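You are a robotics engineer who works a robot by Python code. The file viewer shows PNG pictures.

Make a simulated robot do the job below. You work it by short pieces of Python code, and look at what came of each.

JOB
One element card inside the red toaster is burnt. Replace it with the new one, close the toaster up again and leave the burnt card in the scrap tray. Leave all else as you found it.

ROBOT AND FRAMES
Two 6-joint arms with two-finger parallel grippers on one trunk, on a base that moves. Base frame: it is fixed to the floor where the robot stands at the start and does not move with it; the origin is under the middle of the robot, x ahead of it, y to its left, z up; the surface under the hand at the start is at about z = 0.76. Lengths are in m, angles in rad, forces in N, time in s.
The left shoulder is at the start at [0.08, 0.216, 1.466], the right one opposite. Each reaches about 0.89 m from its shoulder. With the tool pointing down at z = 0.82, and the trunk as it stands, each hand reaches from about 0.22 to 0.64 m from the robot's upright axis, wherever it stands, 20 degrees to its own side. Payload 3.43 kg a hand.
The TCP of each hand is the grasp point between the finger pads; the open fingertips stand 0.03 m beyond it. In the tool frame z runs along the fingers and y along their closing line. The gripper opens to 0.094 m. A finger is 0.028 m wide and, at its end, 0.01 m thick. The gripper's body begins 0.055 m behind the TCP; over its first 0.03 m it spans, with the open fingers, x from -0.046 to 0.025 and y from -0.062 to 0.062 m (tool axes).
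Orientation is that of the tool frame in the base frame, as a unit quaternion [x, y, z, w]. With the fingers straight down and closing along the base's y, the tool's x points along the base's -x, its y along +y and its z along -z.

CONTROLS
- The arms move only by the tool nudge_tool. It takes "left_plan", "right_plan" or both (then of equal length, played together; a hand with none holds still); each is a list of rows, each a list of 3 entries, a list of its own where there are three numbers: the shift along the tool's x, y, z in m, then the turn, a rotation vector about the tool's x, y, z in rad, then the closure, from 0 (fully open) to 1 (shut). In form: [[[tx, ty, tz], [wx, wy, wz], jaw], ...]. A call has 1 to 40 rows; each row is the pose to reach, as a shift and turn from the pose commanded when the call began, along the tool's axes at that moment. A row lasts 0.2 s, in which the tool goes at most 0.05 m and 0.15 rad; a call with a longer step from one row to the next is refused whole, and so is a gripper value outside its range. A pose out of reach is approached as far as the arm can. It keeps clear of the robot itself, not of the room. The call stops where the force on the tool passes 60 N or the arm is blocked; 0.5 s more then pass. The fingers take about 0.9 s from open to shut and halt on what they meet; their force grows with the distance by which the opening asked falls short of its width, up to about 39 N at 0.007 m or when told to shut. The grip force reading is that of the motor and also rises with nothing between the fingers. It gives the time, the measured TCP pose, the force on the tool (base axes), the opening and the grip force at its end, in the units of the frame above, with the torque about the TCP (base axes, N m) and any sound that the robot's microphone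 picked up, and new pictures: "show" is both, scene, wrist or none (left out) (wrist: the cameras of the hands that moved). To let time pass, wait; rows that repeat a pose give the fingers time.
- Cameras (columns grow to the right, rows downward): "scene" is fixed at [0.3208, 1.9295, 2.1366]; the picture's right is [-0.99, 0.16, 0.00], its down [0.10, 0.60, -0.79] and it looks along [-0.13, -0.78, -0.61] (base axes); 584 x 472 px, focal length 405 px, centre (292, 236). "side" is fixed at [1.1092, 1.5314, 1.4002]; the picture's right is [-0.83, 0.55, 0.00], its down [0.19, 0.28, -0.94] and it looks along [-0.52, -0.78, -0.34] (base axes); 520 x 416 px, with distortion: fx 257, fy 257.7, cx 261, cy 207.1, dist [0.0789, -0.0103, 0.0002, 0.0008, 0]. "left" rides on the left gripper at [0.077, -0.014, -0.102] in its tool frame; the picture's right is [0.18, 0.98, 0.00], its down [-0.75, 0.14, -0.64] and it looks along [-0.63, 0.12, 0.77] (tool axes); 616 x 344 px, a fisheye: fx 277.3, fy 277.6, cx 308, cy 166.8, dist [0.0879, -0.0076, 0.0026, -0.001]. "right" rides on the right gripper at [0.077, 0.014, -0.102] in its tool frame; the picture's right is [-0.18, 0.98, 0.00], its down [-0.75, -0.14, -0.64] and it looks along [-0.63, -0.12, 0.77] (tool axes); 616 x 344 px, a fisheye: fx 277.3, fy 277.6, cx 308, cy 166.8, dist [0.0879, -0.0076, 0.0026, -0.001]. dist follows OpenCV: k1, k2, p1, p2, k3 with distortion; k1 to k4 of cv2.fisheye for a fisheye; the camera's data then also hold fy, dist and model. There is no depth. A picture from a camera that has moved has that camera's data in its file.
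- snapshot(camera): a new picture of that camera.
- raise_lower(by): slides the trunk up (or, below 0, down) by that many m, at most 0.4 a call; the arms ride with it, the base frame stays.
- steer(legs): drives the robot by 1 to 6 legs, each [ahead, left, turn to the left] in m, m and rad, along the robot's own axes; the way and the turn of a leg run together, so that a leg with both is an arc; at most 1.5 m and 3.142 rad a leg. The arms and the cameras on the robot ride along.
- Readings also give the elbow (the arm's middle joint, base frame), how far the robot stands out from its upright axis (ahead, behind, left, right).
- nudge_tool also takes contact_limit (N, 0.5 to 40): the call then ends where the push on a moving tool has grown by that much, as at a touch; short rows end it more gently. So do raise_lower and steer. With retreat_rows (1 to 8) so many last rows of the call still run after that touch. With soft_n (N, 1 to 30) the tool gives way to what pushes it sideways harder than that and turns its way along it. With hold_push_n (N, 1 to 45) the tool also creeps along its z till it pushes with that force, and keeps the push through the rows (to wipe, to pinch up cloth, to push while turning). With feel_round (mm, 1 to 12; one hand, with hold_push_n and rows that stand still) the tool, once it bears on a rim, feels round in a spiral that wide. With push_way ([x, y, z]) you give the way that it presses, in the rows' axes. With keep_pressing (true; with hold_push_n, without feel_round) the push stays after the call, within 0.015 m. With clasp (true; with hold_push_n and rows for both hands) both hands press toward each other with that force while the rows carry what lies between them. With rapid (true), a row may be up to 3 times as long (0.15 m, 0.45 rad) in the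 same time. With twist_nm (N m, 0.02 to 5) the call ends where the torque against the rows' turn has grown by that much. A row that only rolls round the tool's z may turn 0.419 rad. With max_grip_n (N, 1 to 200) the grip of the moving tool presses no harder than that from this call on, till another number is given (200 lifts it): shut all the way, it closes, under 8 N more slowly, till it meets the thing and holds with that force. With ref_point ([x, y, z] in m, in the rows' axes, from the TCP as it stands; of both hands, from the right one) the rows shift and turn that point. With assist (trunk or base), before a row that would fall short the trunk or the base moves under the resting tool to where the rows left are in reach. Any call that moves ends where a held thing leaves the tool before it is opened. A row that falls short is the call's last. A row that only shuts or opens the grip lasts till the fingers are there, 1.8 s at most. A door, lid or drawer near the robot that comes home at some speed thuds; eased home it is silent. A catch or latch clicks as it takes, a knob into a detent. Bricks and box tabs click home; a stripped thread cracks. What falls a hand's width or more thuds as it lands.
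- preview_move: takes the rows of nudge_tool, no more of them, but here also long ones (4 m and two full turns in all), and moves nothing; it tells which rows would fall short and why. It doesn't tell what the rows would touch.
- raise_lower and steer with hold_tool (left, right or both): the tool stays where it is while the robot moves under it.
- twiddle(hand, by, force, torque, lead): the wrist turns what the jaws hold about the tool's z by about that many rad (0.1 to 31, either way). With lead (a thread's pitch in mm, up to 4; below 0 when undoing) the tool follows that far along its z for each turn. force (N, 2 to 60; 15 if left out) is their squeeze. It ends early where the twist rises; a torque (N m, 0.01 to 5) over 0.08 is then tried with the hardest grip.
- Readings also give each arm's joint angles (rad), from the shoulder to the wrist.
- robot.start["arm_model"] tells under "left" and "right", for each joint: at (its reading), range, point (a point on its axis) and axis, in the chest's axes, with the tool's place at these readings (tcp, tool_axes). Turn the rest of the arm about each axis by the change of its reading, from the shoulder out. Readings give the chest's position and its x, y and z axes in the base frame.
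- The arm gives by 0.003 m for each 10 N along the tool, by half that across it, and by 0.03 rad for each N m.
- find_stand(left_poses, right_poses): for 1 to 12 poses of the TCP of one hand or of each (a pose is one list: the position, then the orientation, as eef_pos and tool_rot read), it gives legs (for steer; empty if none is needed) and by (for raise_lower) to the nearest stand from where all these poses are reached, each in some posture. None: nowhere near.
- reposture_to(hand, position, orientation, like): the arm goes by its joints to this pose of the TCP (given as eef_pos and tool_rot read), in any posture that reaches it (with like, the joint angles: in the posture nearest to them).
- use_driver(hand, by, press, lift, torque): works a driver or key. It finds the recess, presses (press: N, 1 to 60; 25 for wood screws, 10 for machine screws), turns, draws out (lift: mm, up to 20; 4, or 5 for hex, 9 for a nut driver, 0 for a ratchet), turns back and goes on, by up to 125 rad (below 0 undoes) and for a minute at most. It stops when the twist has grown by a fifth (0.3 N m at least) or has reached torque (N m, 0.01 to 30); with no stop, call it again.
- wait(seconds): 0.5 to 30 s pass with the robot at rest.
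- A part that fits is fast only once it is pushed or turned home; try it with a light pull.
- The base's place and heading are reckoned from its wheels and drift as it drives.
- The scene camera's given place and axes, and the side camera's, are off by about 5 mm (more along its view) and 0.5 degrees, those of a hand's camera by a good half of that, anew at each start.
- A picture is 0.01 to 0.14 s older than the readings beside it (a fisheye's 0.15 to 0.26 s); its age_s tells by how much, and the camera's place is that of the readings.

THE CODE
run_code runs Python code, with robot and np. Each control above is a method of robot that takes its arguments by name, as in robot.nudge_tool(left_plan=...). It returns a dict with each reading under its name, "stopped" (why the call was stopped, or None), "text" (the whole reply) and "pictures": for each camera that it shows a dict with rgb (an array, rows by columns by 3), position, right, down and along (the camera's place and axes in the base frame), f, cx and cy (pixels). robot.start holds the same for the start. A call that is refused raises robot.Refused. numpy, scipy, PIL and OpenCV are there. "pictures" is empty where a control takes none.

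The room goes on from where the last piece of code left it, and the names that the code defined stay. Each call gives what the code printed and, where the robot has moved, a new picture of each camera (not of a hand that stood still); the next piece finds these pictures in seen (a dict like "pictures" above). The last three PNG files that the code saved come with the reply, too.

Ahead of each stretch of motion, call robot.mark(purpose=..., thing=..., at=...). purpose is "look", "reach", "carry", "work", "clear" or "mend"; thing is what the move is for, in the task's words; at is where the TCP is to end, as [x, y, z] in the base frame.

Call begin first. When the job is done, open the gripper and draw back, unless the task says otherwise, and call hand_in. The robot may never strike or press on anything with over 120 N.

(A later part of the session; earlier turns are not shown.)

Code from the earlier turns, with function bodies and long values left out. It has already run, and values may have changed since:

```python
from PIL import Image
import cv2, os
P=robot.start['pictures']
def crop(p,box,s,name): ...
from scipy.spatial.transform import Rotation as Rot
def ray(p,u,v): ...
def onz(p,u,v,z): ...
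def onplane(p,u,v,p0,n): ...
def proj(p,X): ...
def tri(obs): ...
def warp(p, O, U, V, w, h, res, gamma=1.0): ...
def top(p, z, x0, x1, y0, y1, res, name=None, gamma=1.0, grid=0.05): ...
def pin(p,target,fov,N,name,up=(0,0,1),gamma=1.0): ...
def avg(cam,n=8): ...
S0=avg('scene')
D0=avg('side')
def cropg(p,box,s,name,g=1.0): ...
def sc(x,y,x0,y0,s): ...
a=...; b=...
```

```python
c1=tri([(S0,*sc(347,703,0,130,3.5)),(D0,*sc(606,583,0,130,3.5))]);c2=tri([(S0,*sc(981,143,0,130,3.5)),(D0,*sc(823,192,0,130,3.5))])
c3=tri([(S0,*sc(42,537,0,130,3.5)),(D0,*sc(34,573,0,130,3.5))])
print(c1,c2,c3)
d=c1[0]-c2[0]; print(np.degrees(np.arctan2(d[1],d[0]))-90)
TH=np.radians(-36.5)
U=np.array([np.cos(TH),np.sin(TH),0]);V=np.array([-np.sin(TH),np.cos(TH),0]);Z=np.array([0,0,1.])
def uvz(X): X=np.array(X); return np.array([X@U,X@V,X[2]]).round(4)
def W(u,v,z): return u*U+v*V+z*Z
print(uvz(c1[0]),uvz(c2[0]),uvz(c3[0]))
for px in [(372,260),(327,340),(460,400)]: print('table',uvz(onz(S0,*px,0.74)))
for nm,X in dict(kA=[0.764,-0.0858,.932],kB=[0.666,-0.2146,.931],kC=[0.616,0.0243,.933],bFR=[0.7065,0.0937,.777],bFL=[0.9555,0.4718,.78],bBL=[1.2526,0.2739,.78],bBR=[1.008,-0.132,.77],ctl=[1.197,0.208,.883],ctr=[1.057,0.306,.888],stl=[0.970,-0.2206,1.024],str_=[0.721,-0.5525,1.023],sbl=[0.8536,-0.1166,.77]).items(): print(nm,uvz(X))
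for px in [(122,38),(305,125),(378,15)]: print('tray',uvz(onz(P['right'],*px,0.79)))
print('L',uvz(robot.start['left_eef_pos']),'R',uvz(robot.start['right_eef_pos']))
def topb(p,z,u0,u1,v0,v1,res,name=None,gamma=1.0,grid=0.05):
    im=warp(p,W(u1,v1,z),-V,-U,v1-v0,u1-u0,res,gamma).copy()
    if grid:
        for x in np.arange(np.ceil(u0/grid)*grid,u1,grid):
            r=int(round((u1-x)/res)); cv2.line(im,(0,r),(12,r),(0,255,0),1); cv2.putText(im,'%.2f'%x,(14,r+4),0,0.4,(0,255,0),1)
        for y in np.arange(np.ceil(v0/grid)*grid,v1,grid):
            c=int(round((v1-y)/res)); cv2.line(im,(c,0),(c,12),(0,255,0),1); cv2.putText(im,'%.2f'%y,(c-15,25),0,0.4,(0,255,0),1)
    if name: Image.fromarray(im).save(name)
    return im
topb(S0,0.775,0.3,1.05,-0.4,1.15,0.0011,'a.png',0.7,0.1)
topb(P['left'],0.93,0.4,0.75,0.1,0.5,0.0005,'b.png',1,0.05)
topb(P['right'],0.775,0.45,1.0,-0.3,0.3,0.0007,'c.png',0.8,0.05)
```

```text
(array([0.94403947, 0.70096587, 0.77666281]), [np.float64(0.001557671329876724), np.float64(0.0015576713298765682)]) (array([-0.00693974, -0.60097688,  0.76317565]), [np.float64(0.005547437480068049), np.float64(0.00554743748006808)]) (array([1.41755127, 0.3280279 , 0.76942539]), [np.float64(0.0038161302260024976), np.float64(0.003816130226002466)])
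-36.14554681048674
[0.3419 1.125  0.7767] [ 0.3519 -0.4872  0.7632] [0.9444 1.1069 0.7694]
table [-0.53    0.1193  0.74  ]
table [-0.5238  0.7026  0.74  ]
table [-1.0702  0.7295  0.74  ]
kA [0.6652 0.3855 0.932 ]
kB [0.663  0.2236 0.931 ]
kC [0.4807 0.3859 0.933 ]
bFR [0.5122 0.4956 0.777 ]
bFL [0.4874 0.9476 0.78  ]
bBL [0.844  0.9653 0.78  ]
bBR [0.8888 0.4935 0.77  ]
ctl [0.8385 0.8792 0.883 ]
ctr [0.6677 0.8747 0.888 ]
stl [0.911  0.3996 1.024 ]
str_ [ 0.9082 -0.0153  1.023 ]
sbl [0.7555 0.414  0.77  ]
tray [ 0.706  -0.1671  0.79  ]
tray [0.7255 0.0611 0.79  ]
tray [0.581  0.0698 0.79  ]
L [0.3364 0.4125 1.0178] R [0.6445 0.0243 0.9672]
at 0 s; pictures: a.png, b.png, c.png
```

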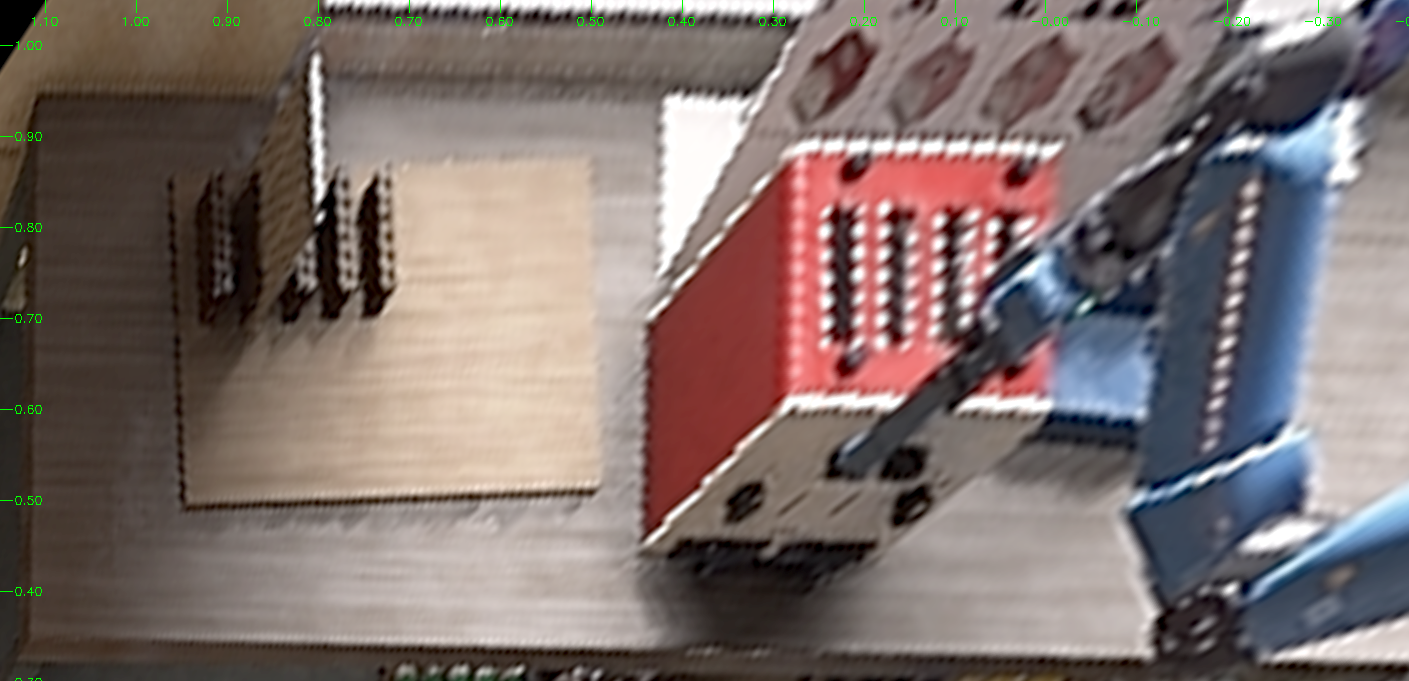

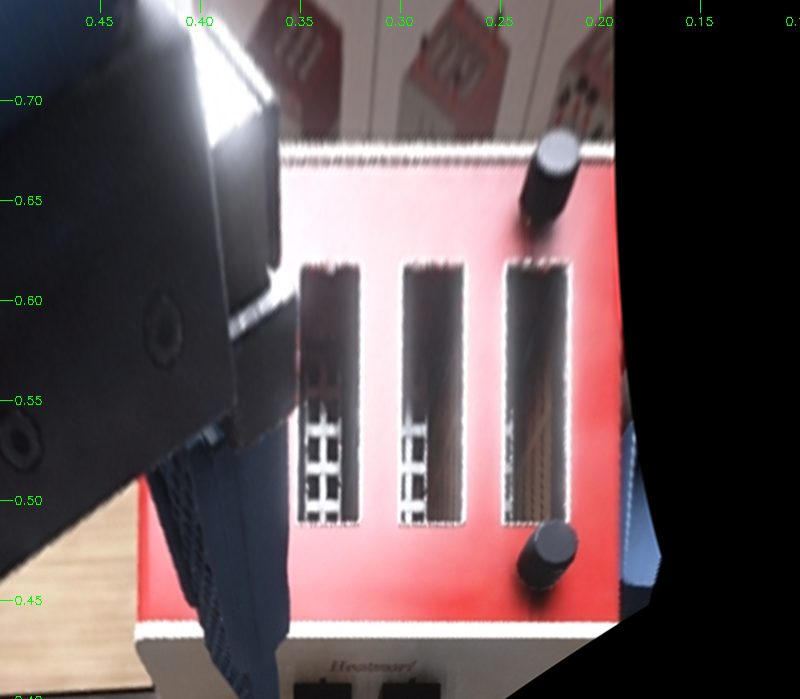

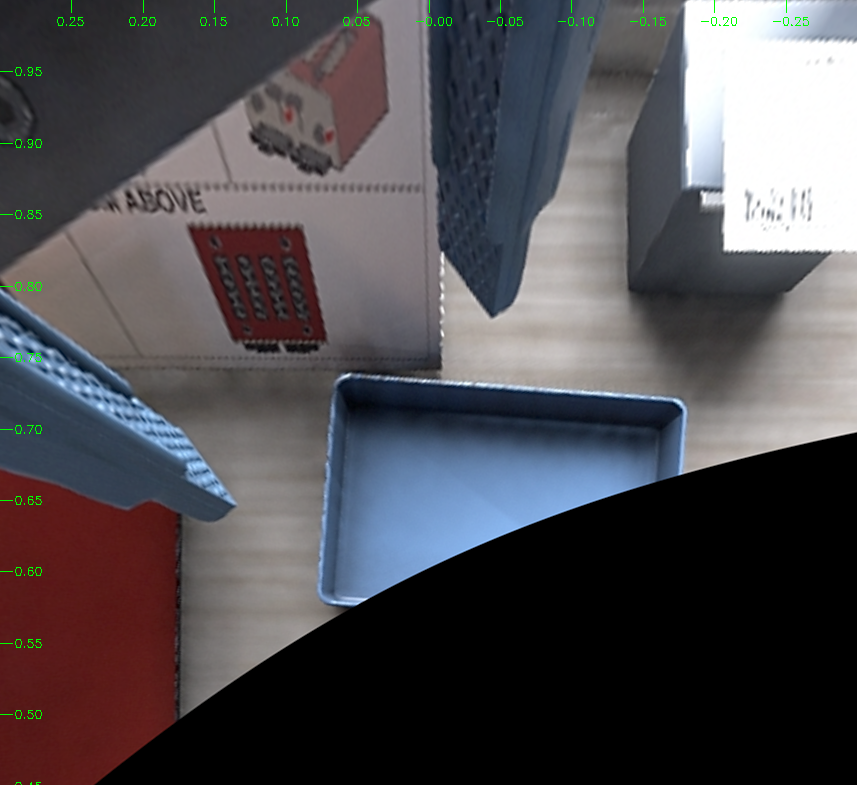

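```python
RB=np.stack([U,V,Z],1)   # bench->base
R_DOWN=np.array([[-1,0,0],[0,1,0],[0,0,-1.]])
def Rtool(yaw=0,tilt=0,roll=0,TH_=None):
    # yaw about vertical (bench frame), tilt forward (fingers to +u), deg
    return RB@Rot.from_euler('z',yaw,degrees=True).as_matrix()@Rot.from_euler('y',-tilt,degrees=True).as_matrix()@Rot.from_euler('x',roll,degrees=True).as_matrix()@R_DOWN
st=robot.start
CAMT={}
for h in ['left','right']:
    R=Rot.from_quat(st[h+'_tool_rot']).as_matrix(); p=P[h]
    CAMT[h]=(R.T@(p['position']-np.array(st[h+'_eef_pos'])), R.T@np.stack([p['right'],p['down'],p['along']],1))
    print(h,CAMT[h])
def simcam(h,pos,R):
    p=dict(P[h]); t,C=CAMT[h]; M=R@C
    p['position']=pos+R@t; p['right'],p['down'],p['along']=M[:,0],M[:,1],M[:,2]; return p
def sheetpt(a,b): # a 0..1 left->right, b 0..1 top->bottom
    return W(0.91-0.16*b,0.405-0.415*a,1.024-0.255*b)
ims=[]
for (u,v,z,t) in [(0.66,0.19,1.10,35),(0.66,0.19,1.12,42),(0.62,0.19,1.12,35),(0.68,0.19,1.14,35)]:
    p=simcam('right',W(u,v,z),Rtool(0,t)); im=P['right']['rgb'].copy()
    for a in np.linspace(0,1,5):
        cv2.polylines(im,[proj(p,np.array([sheetpt(a,b) for b in np.linspace(0,1,20)])).astype(np.int32)],False,(0,255,0),1)
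    for b in [0,0.1,0.4,0.7,1]:
        cv2.polylines(im,[proj(p,np.array([sheetpt(a,b) for a in np.linspace(0,1,20)])).astype(np.int32)],False,(0,255,0),1)
    cv2.polylines(im,[proj(p,np.array([W(0.68,vv,0.93) for vv in np.linspace(.18,.44,20)])).astype(np.int32)],False,(255,255,0),1)
    ims.append(im)
Image.fromarray(np.vstack([np.hstack(ims[:2]),np.hstack(ims[2:])])).save('a.png')
```

```text
left (array([ 0.07820527, -0.01439473, -0.10257279]), array([[ 0.18359887, -0.75301597, -0.63193357],
       [ 0.98299887,  0.14168403,  0.11676643],
       [ 0.0017332 , -0.64262523,  0.76627273]]))
right (array([ 0.07909524,  0.0158    , -0.1024584 ]), array([[-0.18500243, -0.75508129, -0.62896434],
       [ 0.9828    , -0.1427    , -0.1175    ],
       [-0.00103   , -0.63989112,  0.76845946]]))
at 0 s; pictures: a.png
```

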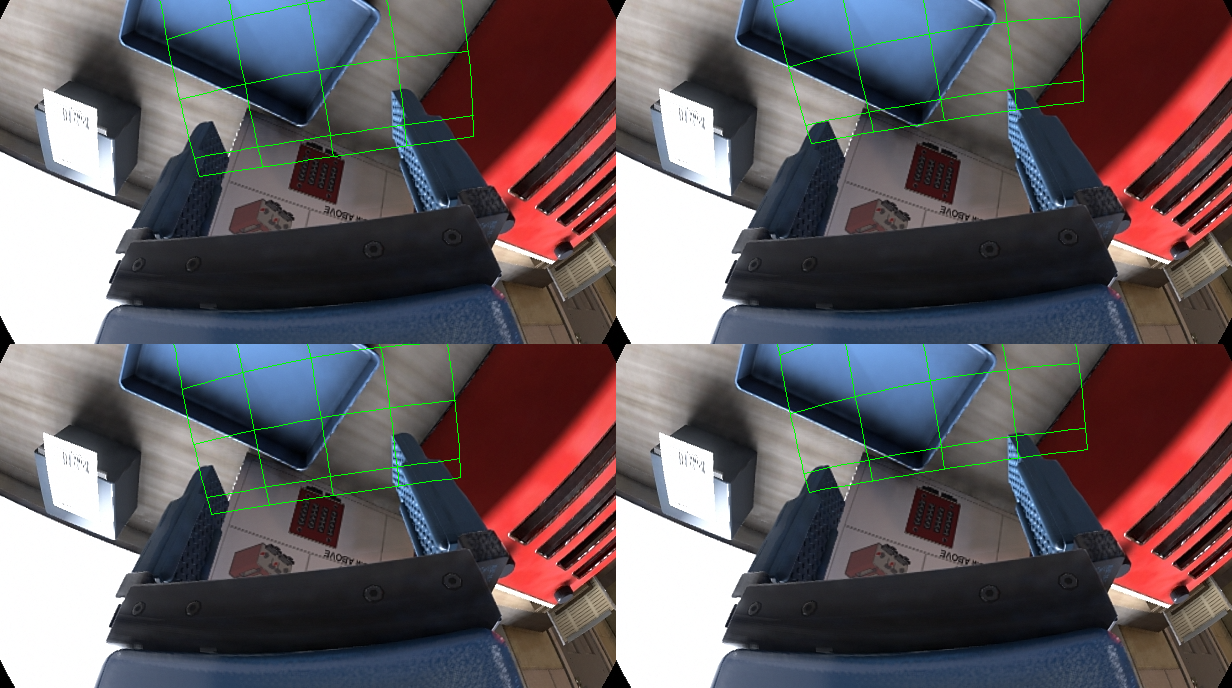

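```python
from scipy.spatial.transform import Slerp
ST=dict(robot.start)
def upd(r):
    global ST
    for k,v in r.items():
        if k!='pictures': ST[k]=v
    return r
def pose(h): return np.array(ST[h+'_eef_pos'],float),Rot.from_quat(ST[h+'_tool_rot']).as_matrix()
JAW={'left':0.0,'right':0.0}
def jaw_w(w): return float(np.clip(1-w/0.094,0,1))
def path(h,wps,step=0.04,astep=0.13,blend=0.03,start=None,ease=True):
    """wps: list of (pos,R,jaw). returns dense absolute rows, corners rounded"""
    p0,R0=pose(h) if start is None else start[:2]; j0=JAW[h] if start is None else start[2]
    pts=[(p0,R0,j0)]
    for w in wps:
        pts.append((np.array(w[0],float) if w[0] is not None else pts[-1][0], w[1] if w[1] is not None else pts[-1][1], w[2] if len(w)>2 and w[2] is not None else pts[-1][2]))
    L=[0]
    for a,b in zip(pts[:-1],pts[1:]):
        L.append(L[-1]+max(np.linalg.norm(b[0]-a[0])/step,Rot.from_matrix(a[1].T@b[1]).magnitude()/astep,1e-3))
    L=np.array(L); sl=Slerp(L,Rot.from_matrix([p[1] for p in pts])); PP=np.array([p[0] for p in pts]); JJ=[p[2] for p in pts]
    T=L[-1]
    if ease and T>1.5:
        n=int(np.ceil(T+1)); wgt=np.ones(n); wgt[0]=0.55; wgt[-1]=0.45
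    else:
        n=max(1,int(np.ceil(T))); wgt=np.ones(n)
    s=np.cumsum(wgt)/wgt.sum()*T
    def at(x): return np.array([np.interp(x,L,PP[:,i]) for i in range(3)])
    out=[]
    for x in s:
        x=min(x,T); hw=min(blend/step,x,T-x)
        pos=np.mean([at(y) for y in np.linspace(x-hw,x+hw,9)],0)
        out.append((pos,sl(x).as_matrix(),float(np.interp(x,L,JJ))))
    return out
def torows(h,ab):
    p0,R0=pose(h)
    return [[(R0.T@(p-p0)).tolist(),Rot.from_matrix(R0.T@R).as_rotvec().tolist(),float(np.clip(j,0,1))] for p,R,j in ab]
def rep(h,r=None):
    p,R=pose(h); e=Rot.from_matrix(RB.T@R@R_DOWN.T).as_euler('ZYX',degrees=True)
    print(h,'uvz',uvz(p),'yaw/tilt/roll',(e*[1,-1,1]).round(1),'F',(RB.T@np.array(ST[h+'_ft_force'])).round(1),'M',(RB.T@np.array(ST[h+'_moment'])).round(2),'w',ST[h+'_gripper_width'],'g',ST[h+'_grasp_force'],'q',ST[h+'_joint angles'])
def run(plans,show='none',quiet=False,**kw):
    n=max(len(v) for v in plans.values()); a={}
    for h,ab in plans.items():
        ab=list(ab)+[ab[-1]]*(n-len(ab)); a[h+'_plan']=torows(h,ab)
    r=upd(robot.nudge_tool(show=show,**a,**kw))
    for h,ab in plans.items(): JAW[h]=ab[-1][2]
    if not quiet:
        print('t',r['time'],'stopped:',r['stopped'])
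        for l in r['text'].split('\n'):
            if not any(l.startswith(k) for k in ['time','left_','right_','trunk','robot x','stands','chest']): print('  ',l)
        for h in plans: rep(h)
    return r
def go(h,wps,show='none',step=0.04,astep=0.13,blend=0.03,hold=0,**kw):
    ab=path(h,wps,step,astep,blend); ab+= [ab[-1]]*hold
    return run({h:ab},show,**kw)
def prev(h,wps,**kw):
    ab=path(h,wps,**kw); r=robot.preview_move(**{h+'_plan':torows(h,ab)}); print(len(ab),r['text'][:700])
def snap(c): return robot.snapshot(camera=c)['pictures'][c]
Rrel=Rot.from_euler('y',-35,degrees=True).as_matrix()@R_DOWN
wp=[(np.array([0.645,-0.29,1.095]),Rrel,0)]
prev('right',wp)
print(robot.find_stand(left_poses=[list(W(0.755,0.877,0.86))+list(Rot.from_matrix(Rtool(0,15)).as_quat()),list(W(0.56,0.308,0.92))+list(Rot.from_matrix(Rtool(0,15)).as_quat())],right_poses=[list(W(0.655,0.385,0.93))+list(Rot.from_matrix(Rtool(0,0)).as_quat())]))
```

```text
6 every row is in reach
{'stopped': None, 'text': 'legs: [[0.375, 0.45, 0.0], [0.0, 0.0, -1.047]]\nby: -0.2', 'legs': [[0.375, 0.45, 0.0], [0.0, 0.0, -1.047]], 'by': -0.2, 'pictures': {}}
at 0 s; pictures: scene, side
```

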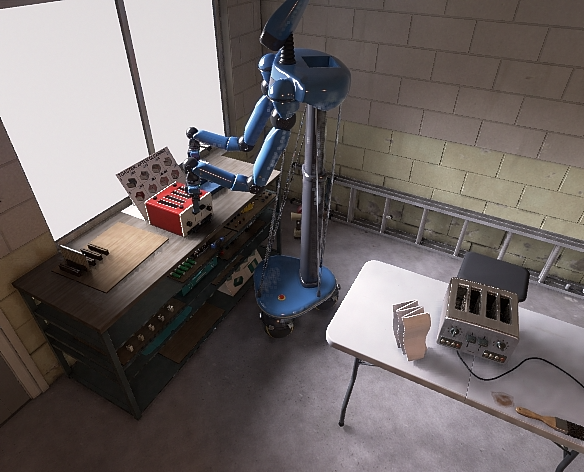

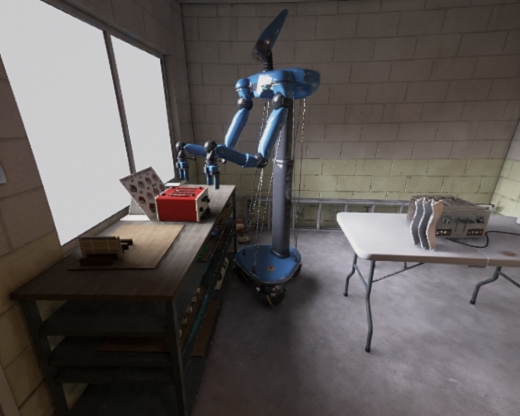

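```python
robot.mark(purpose='look',thing='instruction sheet behind the red toaster',at=W(0.68,0.19,1.095).tolist())
go('right',wp)
d=W(0.03,0.48,0)[:2]; th=TH
leg=(th/2)/np.sin(th/2)*(Rot.from_euler('z',-th/2).as_matrix()[:2,:2]@d)
print(leg)
r=upd(robot.steer(legs=[[float(leg[0]),float(leg[1]),float(th)]]))
print(r['text']); rep('left');rep('right')
b=r['robot x, y, heading']; print(uvz([b[0],b[1],0]),np.degrees(b[2]))
R1=avg('right',6); L1=avg('left',6)
def sheet(p,name,g=0.8):
    O=sheetpt(-0.05,-0.08); A=sheetpt(1,0)-sheetpt(0,0); B=sheetpt(0,1)-sheetpt(0,0)
    im=warp(p,O,A/np.linalg.norm(A),B/np.linalg.norm(B),0.46,0.34,0.00035,g); Image.fromarray(im).save(name)
sheet(R1,'a.png')
```

```text
t 1.6 stopped: None
   right joints allow a turn about the tool's z of: [3.142, -2.793]
right uvz [0.6889 0.1515 1.0949] yaw/tilt/roll [36.2 34.8 -0.1] F [ 0.7 -1.1 -0.1] M [-0.02  0.02  0.03] w 0.0941 g 0.0 q [0.161, 0.353, 0.0, 1.74, 0.089, -1.492, -0.136]
[0.18186935 0.45410039]
time: 5.1
left_eef_pos: [0.8076, 0.1684, 1.0172]
left_tool_rot: [0.312, 0.95, 0.001, 0.0]
left_ft_force: [0.3, 0.3, -0.5]
left_moment: [0.01, 0.01, -0.04]
left_gripper_width: 0.0938
left_grasp_force: 0.1
left_joint angles: [-0.19, 0.286, 0.0, 1.702, 0.0, -1.988, 0.19]
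left_elbow: [0.6021, 0.3944, 1.1305]
right_eef_pos: [0.6639, -0.2465, 1.0953]
right_tool_rot: [0.301, 0.906, -0.094, 0.283]
right_ft_force: [0.2, -0.1, -0.2]
right_moment: [0.02, 0.0, 0.02]
right_gripper_width: 0.0941
right_grasp_force: 0.0
right_joint angles: [0.161, 0.353, 0.0, 1.74, 0.089, -1.492, -0.138]
right_elbow: [0.3618, 0.0333, 1.1379]
trunk travel left (down, up): [-0.797, 0.043]
robot x, y, heading: [0.3154, 0.3657, -0.632]
stands out: [0.674, 0.351, 0.372, 0.37]
chest position: [0.3179, 0.3689, 1.4655]
chest axes: [[0.8047, -0.5936, -0.0006], [0.5936, 0.8047, -0.0007], [0.0009, 0.0002, 1.0]]
left uvz [0.549  0.6157 1.0172] yaw/tilt/roll [ 0.1 -0.   0.1] F [ 0.1  0.4 -0.5] M [ 0.    0.01 -0.04] w 0.0938 g 0.1 q [-0.19, 0.286, 0.0, 1.702, 0.0, -1.988, 0.19]
right uvz [0.6803 0.1968 1.0953] yaw/tilt/roll [-0.3 34.7  0. ] F [ 0.2  0.  -0.2] M [0.02 0.01 0.02] w 0.0941 g 0.0 q [0.161, 0.353, 0.0, 1.74, 0.089, -1.492, -0.138]
[0.036  0.4816 0.    ] -36.21093265226803
at 5 s; pictures: scene, right, left, side, a.png
```

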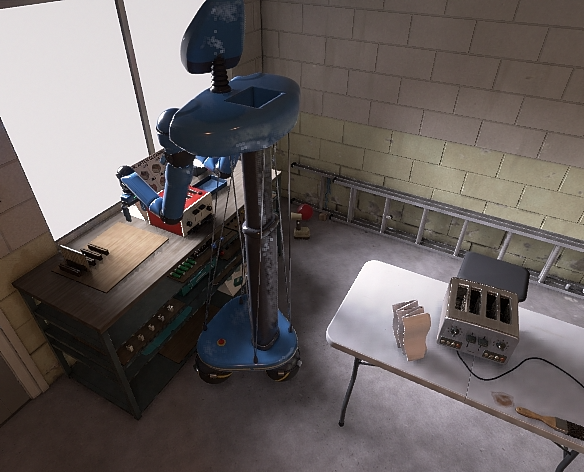

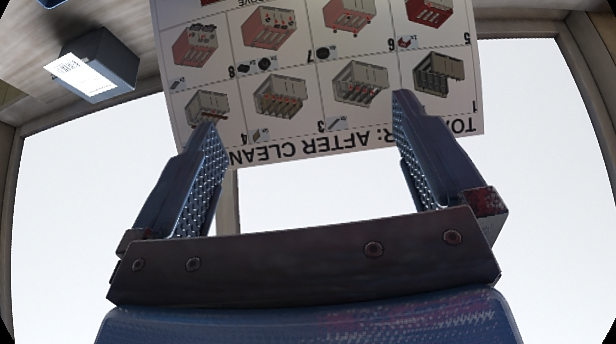

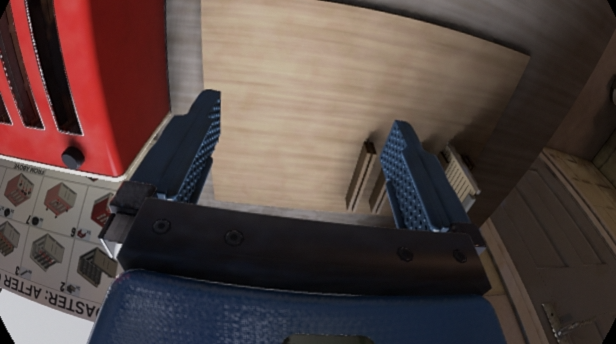

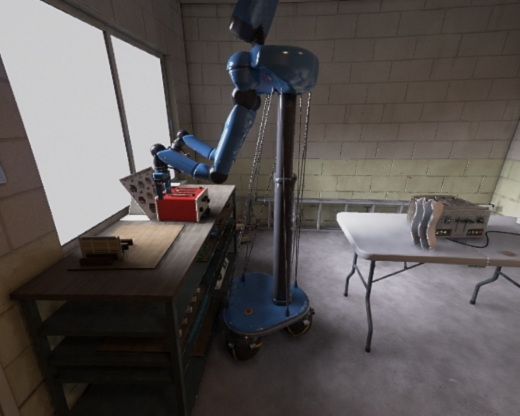

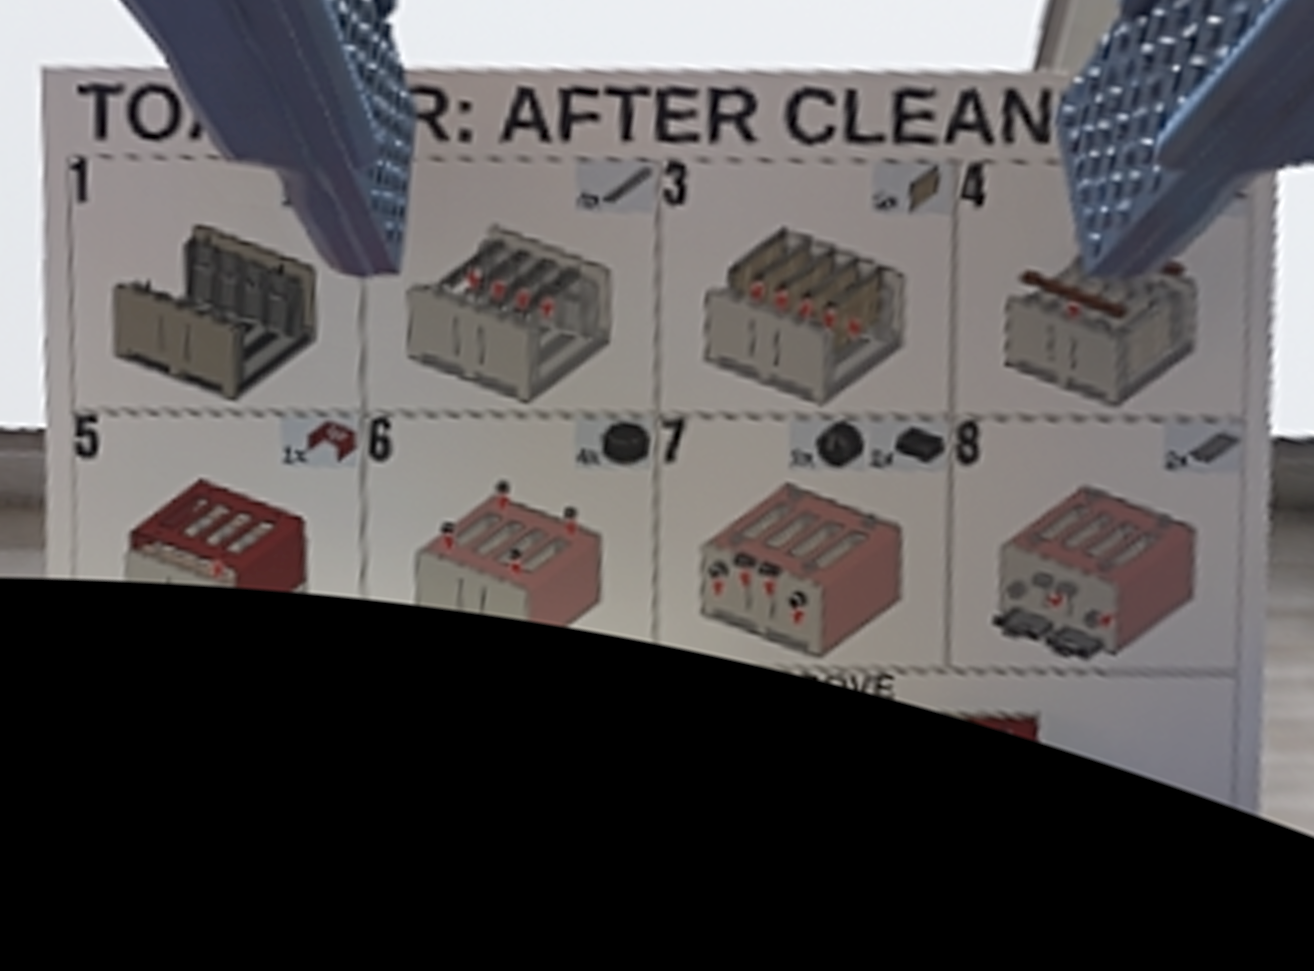

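```python
sheet(L1,'a.png')
cropg(R1,(150,0,490,180),4,'b.png',0.8)
topb(L1,0.78,0.4,0.95,0.4,1.05,0.0006,'c.png',0.7,0.05)
```

```text
at 5 s; pictures: a.png, b.png, c.png
```

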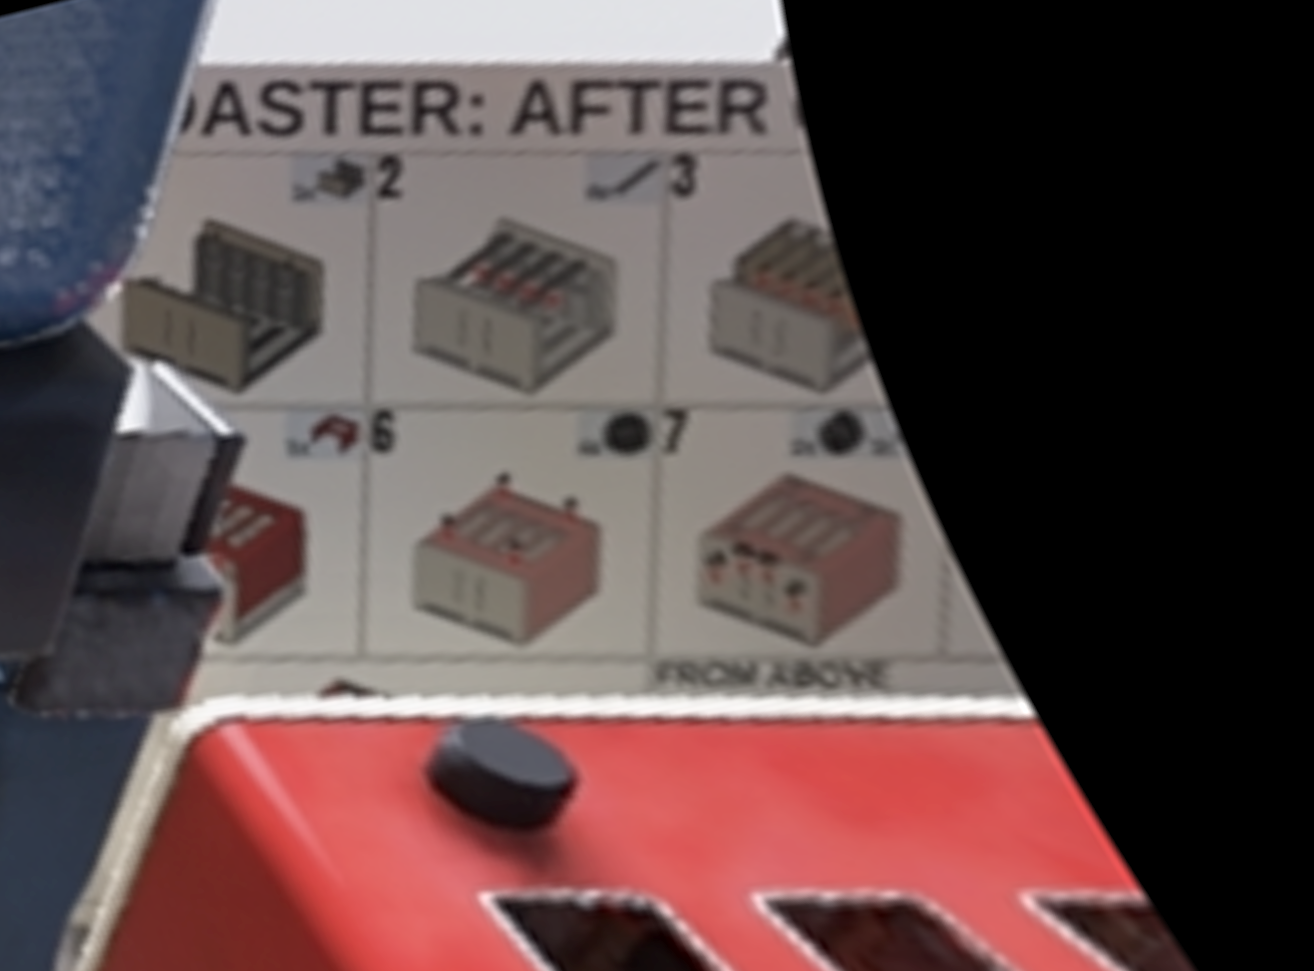

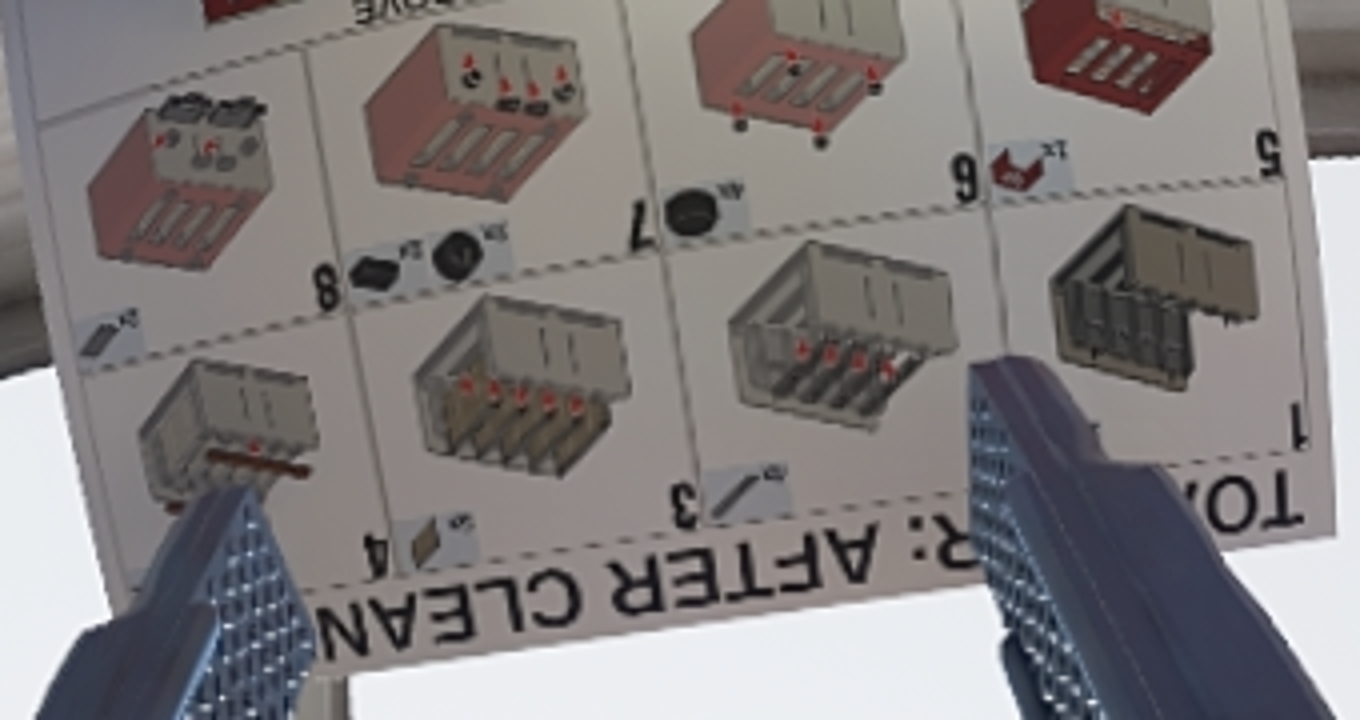

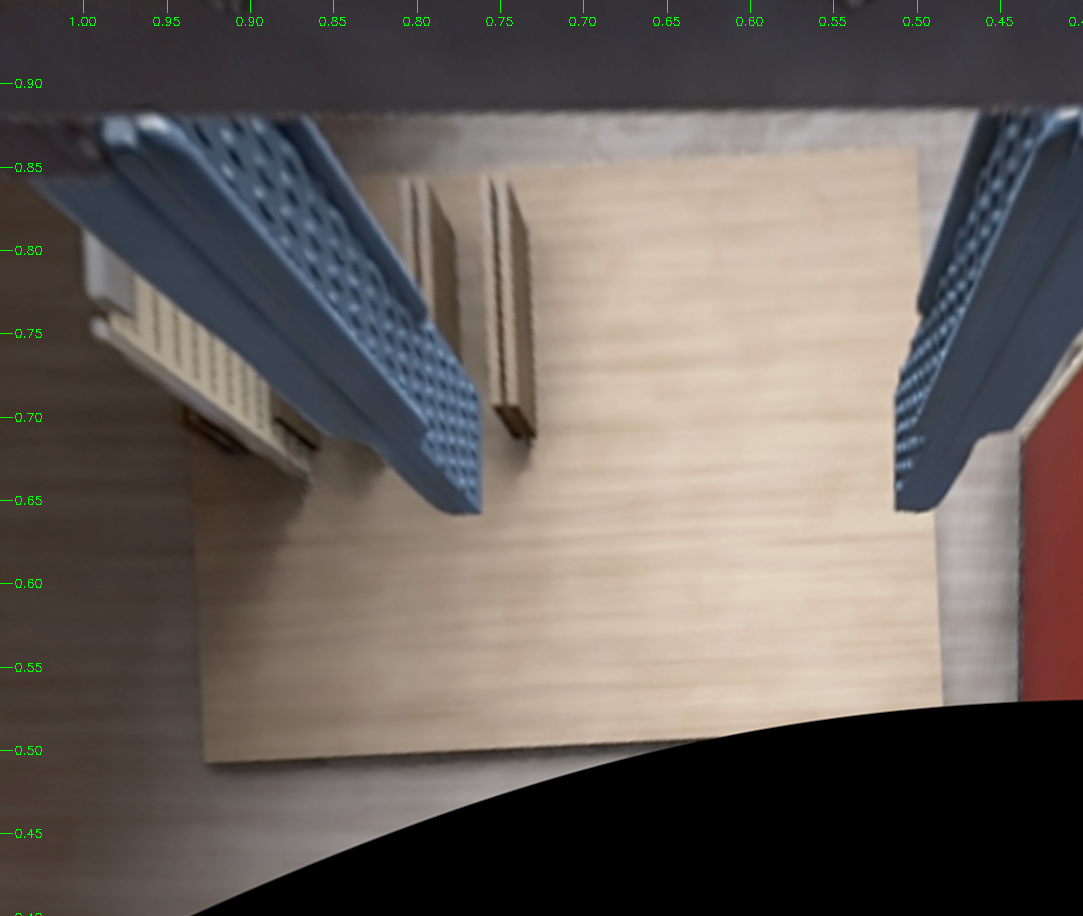

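```python
def toolpts(h,pts):
    p,R=pose(h); return p+np.array(pts)@R.T
def overlay(p,box,s,lines,name=None,g=0.7,pts=None):
    im=cropg(p,box,s,None,g).copy()
    for ln in lines:
        uv=(proj(p,np.array(ln))-np.array(box[:2])+0.5)*s-0.5
        cv2.polylines(im,[uv.round().astype(np.int32)],False,(0,255,0),1)
    if pts is not None:
        for q in (proj(p,np.array(pts))-np.array(box[:2])+0.5)*s-0.5:
            cv2.drawMarker(im,tuple(int(round(x)) for x in q),(255,255,0),cv2.MARKER_CROSS,10,1)
    if name: Image.fromarray(im).save(name)
    return im
def fingerlines(h,w=None):
    w=ST[h+'_gripper_width'] if w is None else w; L=[]
    for s in (-1,1):
        L.append(toolpts(h,[[0.014,s*w/2,0.0],[0.014,s*w/2,0.03],[-0.014,s*w/2,0.03],[-0.014,s*w/2,0]]))
        L.append(toolpts(h,[[0,s*w/2,0.0],[0,s*w/2,0.03],[0,s*(w/2+0.01),0.03]]))
    return L
a=overlay(R1,(160,100,250,200),7,fingerlines('right'));b=overlay(R1,(365,70,455,170),7,fingerlines('right'))
Image.fromarray(np.hstack([a,b])).save('a.png')
a=overlay(L1,(160,70,250,170),7,fingerlines('left'));b=overlay(L1,(365,100,455,200),7,fingerlines('left'))
Image.fromarray(np.hstack([a,b])).save('b.png')
for h,p in (('right',R1),('left',L1)):
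    q,R=pose(h); print(h,R.T@(p['position']-q),(R.T@np.stack([p['right'],p['down'],p['along']],1)).round(4))
```

```text
right [ 0.07687353  0.0112434  -0.10149944] [[-0.181  -0.7536 -0.632 ]
 [ 0.9836 -0.1402 -0.1146]
 [-0.0022 -0.6424  0.7664]]
left [ 0.07682562 -0.01310339 -0.10387716] [[ 0.1842 -0.7533 -0.6314]
 [ 0.9829  0.143   0.1163]
 [ 0.0028 -0.642   0.7667]]
at 5 s; pictures: a.png, b.png
```

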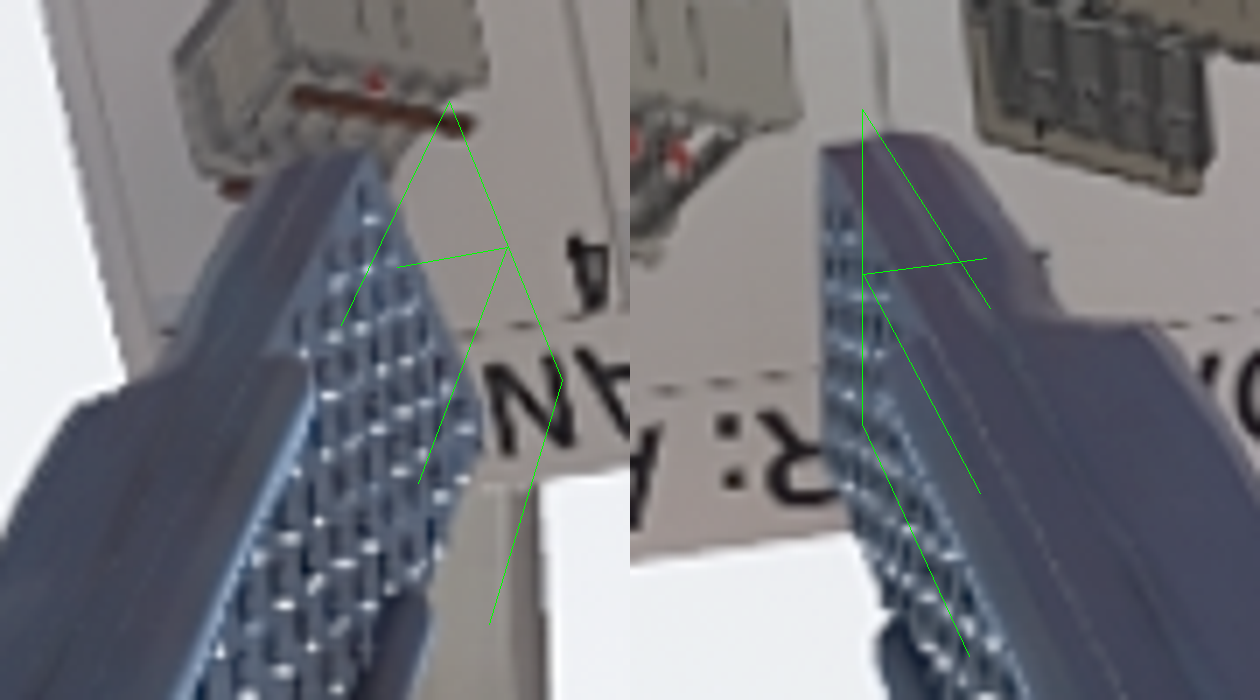

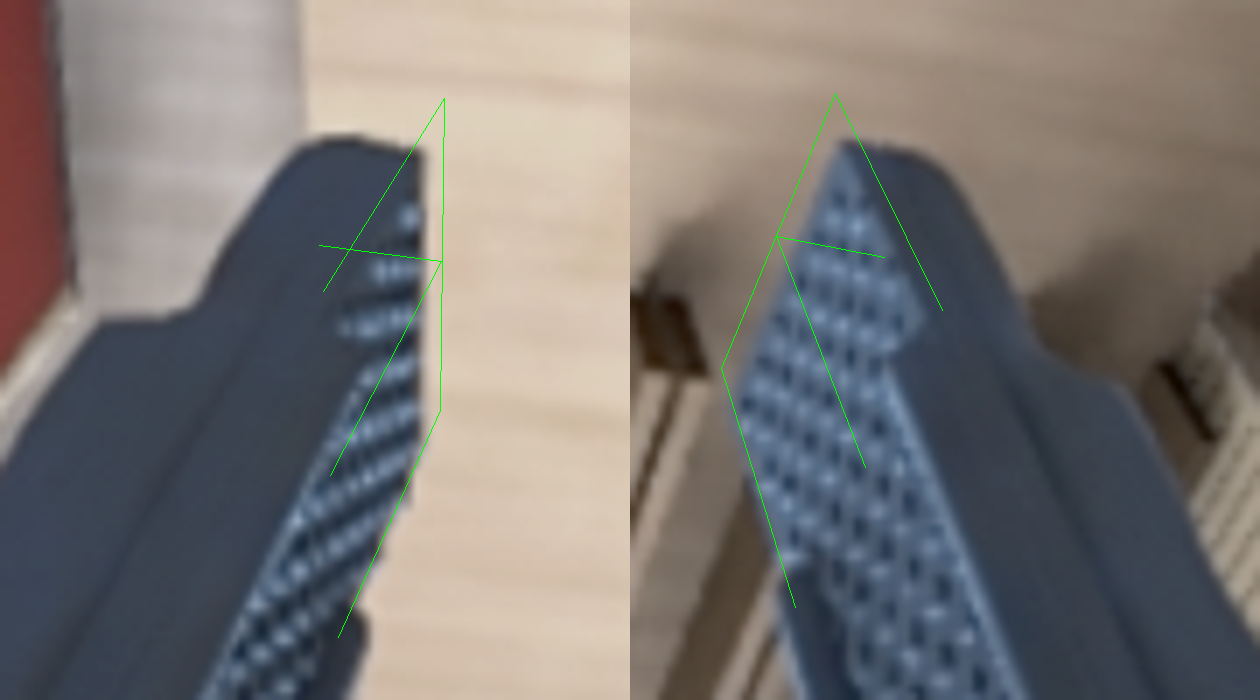

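```python
AM=robot.start['arm_model']
def fk_chest(h,q):
    m=AM[h]; p=np.array(m['tcp'],float); R=np.array(m['tool_axes'],float).T
    for i in range(6,-1,-1):
        ax=np.array(m['axis'][i],float)
        if np.linalg.norm(ax)<0.5: continue
        Q=Rot.from_rotvec(ax/np.linalg.norm(ax)*(q[i]-m['at'][i])).as_matrix(); c=np.array(m['point'][i])
        p=c+Q@(p-c); R=Q@R
    return p,R
def fk(h,s=None):
    s=ST if s is None else s
    p,R=fk_chest(h,s[h+'_joint angles']); C=np.array(s['chest axes']).T
    return np.array(s['chest position'])+C@p, C@R
CT={'left':np.array([0.077,-0.014,-0.102]),'right':np.array([0.077,0.014,-0.102])}
for h,pp in (('left',L1),('right',R1)):
    p,R=fk(h); q,Q=pose(h)
    print(h,uvz(p),uvz(q),uvz(pp['position']-R@CT[h]),Rot.from_matrix(Q.T@R).as_rotvec().round(4))
r=robot.snapshot(camera='right'); print(r.keys()); print(r['text'])
print(ST['right_joint angles'],ST['chest position'])
for i in range(3):
    p=snap('right'); print(p['position'],p['along'])
```

```text
left [0.5505 0.6181 1.0179] [0.549  0.6157 1.0172] [0.5492 0.6163 1.0191] [ 0.0026 -0.0002  0.0009]
right [0.6808 0.1975 1.0964] [0.6803 0.1968 1.0953] [0.6808 0.1943 1.0951] [ 0.0002 -0.0011 -0.0038]
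dict_keys(['stopped', 'text', 'taken', 'pictures'])
taken
[0.161, 0.353, 0.0, 1.74, 0.089, -1.492, -0.138] [0.3179, 0.3689, 1.4655]
[ 0.5737 -0.1651  1.135 ] [ 0.6973 -0.6638 -0.2704]
[ 0.5737 -0.1651  1.135 ] [ 0.6973 -0.6638 -0.2704]
[ 0.5737 -0.1651  1.135 ] [ 0.6973 -0.6638 -0.2704]
at 5 s; pictures: none, as the robot has not moved
```

```python
LOG=[]; CH=[]
def note_chest():
    C=np.array(ST['chest axes']).T
    CH.append((ST['chest position'][0],ST['chest position'][1],*Rot.from_matrix(C).as_rotvec()))
note_chest()
def fk2(h,s=None):
    s=ST if s is None else s
    m=np.mean(CH,0); C=Rot.from_rotvec(m[2:]).as_matrix()
    p,R=fk_chest(h,s[h+'_joint angles'])
    return np.array([m[0],m[1],s['chest position'][2]])+C@p, C@R
CMD={}
for h,pp in (('left',L1),('right',R1)):
    p,R=fk(h); q,Q=pose(h)
    CMD[h]=((p+q+pp['position']-R@CT[h])/3, Rot.from_matrix([R,Q]).mean().as_matrix())
def meas(h):
    p,R=fk2(h); q,Q=pose(h); return (p+q)/2, Rot.from_matrix([R,Q]).mean().as_matrix()
def torows(h,ab):
    p0,R0=CMD[h]
    return [[(R0.T@(p-p0)).tolist(),Rot.from_matrix(R0.T@R).as_rotvec().tolist(),float(np.clip(j,0,1))] for p,R,j in ab]
_path=path
def path(h,wps,step=0.04,astep=0.13,blend=0.03,start=None,ease=True):
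    return _path(h,wps,step,astep,blend,(CMD[h][0],CMD[h][1],JAW[h]) if start is None else start,ease)
def eul(R):
    return (Rot.from_matrix(RB.T@R@R_DOWN.T).as_euler('ZYX',degrees=True)*[1,-1,1]).round(2)
def rep(h):
    p,R=pose(h); f,F=fk2(h); c,C=CMD[h]
    print(h,'cmd',uvz(c),eul(C),'| eef-cmd mm',(uvz(p-c)*1000).round(1),eul(R),'| fk-cmd',(uvz(f-c)*1000).round(1),eul(F))
    print('    F',(RB.T@np.array(ST[h+'_ft_force'])).round(1),'M',(RB.T@np.array(ST[h+'_moment'])).round(2),'w',ST[h+'_gripper_width'],'g',ST[h+'_grasp_force'],'q',ST[h+'_joint angles'],'chest z',ST['chest position'][2])
def extra(r):
    print('t',r['time'],'stopped:',r['stopped'])
    for l in r['text'].split('\n'):
        if not any(l.startswith(k) for k in ['time','left_','right_','trunk travel','robot x','stands','chest']) and 'joints allow' not in l: print('  ',l)
def run(plans,show='none',quiet=False,**kw):
    n=max(len(v) for v in plans.values()); a={}
    for h,ab in plans.items():
        ab=list(ab)+[ab[-1]]*(n-len(ab)); a[h+'_plan']=torows(h,ab)
    r=upd(robot.nudge_tool(show=show,**a,**kw)); note_chest()
    for h,ab in plans.items():
        JAW[h]=ab[-1][2]
        if r['stopped'] is None and not any(k in kw for k in ('soft_n','hold_push_n')): CMD[h]=(ab[-1][0].copy(),ab[-1][1].copy())
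        else: CMD[h]=meas(h); print('  (cmd reset to measured)')
    if not quiet:
        extra(r)
        for h in plans: rep(h)
    return r
def shot(h,n=5):
    p=avg(h,n); p['hand']=h; p['cmd']=(CMD[h][0].copy(),CMD[h][1].copy()); p['eef']=pose(h); p['q']=list(ST[h+'_joint angles']); p['cz']=ST['chest position'][2]; p['w']=ST[h+'_gripper_width']
    p['raw']=(p['position'].copy(),np.stack([p['right'],p['down'],p['along']],1))
    print('   cam-cmd mm',(uvz(p['position']-CMD[h][1]@CT[h]-CMD[h][0])*1000).round(1))
    LOG.append(p); return p
L1=shot('left'); R1=shot('right')
robot.mark(purpose='reach',thing='rear right thumb nut of the toaster cover',at=W(0.655,0.228,0.96).tolist())
go('right',[(W(0.645,0.228,1.03),Rtool(0,0),jaw_w(0.06))])
R2=shot('right')
topb(R2,0.94,0.58,0.72,0.14,0.46,0.00025,'a.png',0.8,0.02)
```

```text
cam-cmd mm [-0.4 -0.2  1. ]
   cam-cmd mm [ 0.1 -2.  -0.6]
t 6.6 stopped: None
right cmd [0.645 0.228 1.03 ] [ 0. -0. -0.] | eef-cmd mm [-1.7 -1.5  0.8] [-0.12 -0.22 -0.07] | fk-cmd [-0.3  0.5  1.8] [-0.18 -0.19 -0.12]
    F [-0.1  0.   1. ] M [-0.02  0.01  0.02] w 0.0602 g 0.2 q [0.077, 0.538, 0.0, 1.347, -0.002, -1.888, -0.073] chest z 1.4659
   cam-cmd mm [-1.2 -0.3  1.2]
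at 7 s; pictures: scene, right, side, a.png
```

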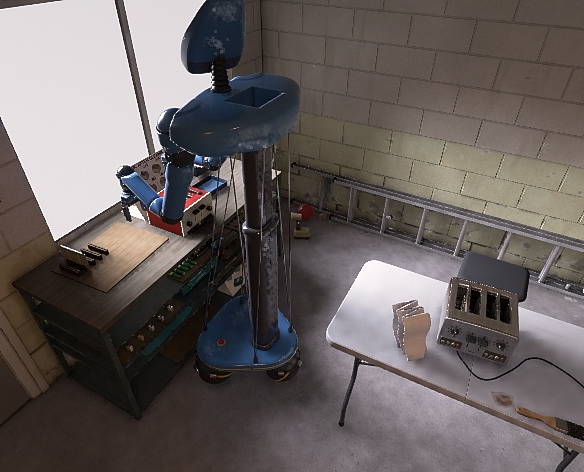

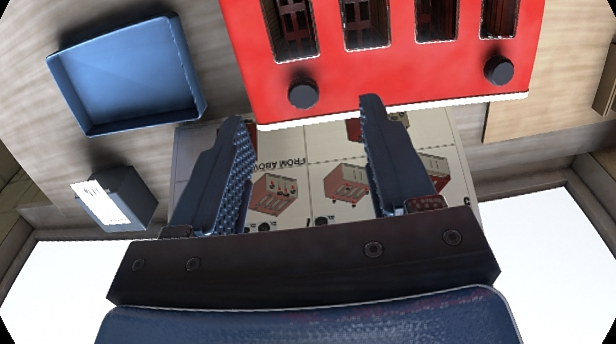

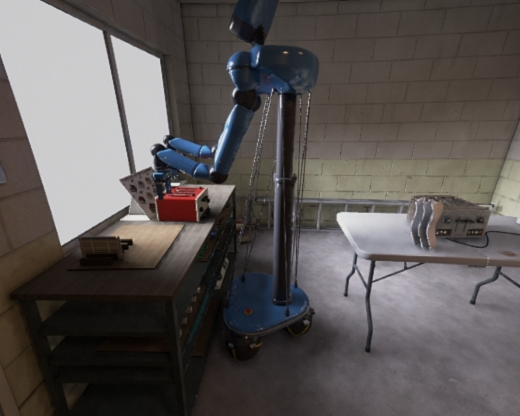

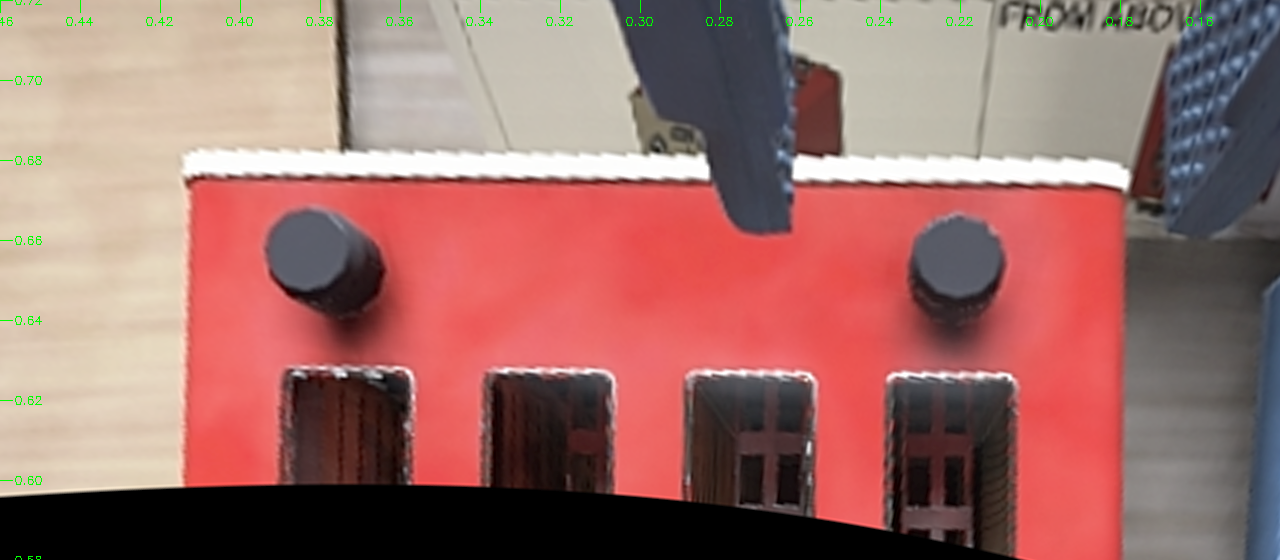

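```python
def tiles(items,name,s=8,half=20,g=0.7,cols=4):
    ims=[]
    for p,(x,y) in items:
        x=int(x);y=int(y)
        im=cropg(p,(x-half,y-half,x+half,y+half),s,None,g).copy()
        for k in range(x-half,x+half):
            if k%5==0:
                c=int((k-(x-half)+0.5)*s); cv2.line(im,(c,0),(c,6),(0,255,0),1)
                if k%10==0: cv2.putText(im,str(k),(c-12,18),0,0.4,(0,255,0),1)
        for k in range(y-half,y+half):
            if k%5==0:
                c=int((k-(y-half)+0.5)*s); cv2.line(im,(0,c),(6,c),(0,255,0),1)
                if k%10==0: cv2.putText(im,str(k),(8,c+4),0,0.4,(0,255,0),1)
        ims.append(im)
    while len(ims)%cols: ims.append(np.zeros_like(ims[0]))
    Image.fromarray(np.vstack([np.hstack(ims[i:i+cols]) for i in range(0,len(ims),cols)])).save(name)
    print('tile origins',[(int(x)-half,int(y)-half) for p,(x,y) in items],'size',2*half*s)
tiles([(R2,(245,140)),(R2,(368,120)),(R1,(215,145)),(R1,(400,115))],'a.png',s=5,half=35)
tiles([(R2,(304,94)),(R2,(499,70)),(L1,(72,158)),(P['left'],(42,55))],'b.png',s=8,half=22)
```

```text
tile origins [(210, 105), (333, 85), (180, 110), (365, 80)] size 350
tile origins [(282, 72), (477, 48), (50, 136), (20, 33)] size 352
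at 7 s; pictures: a.png, b.png
```

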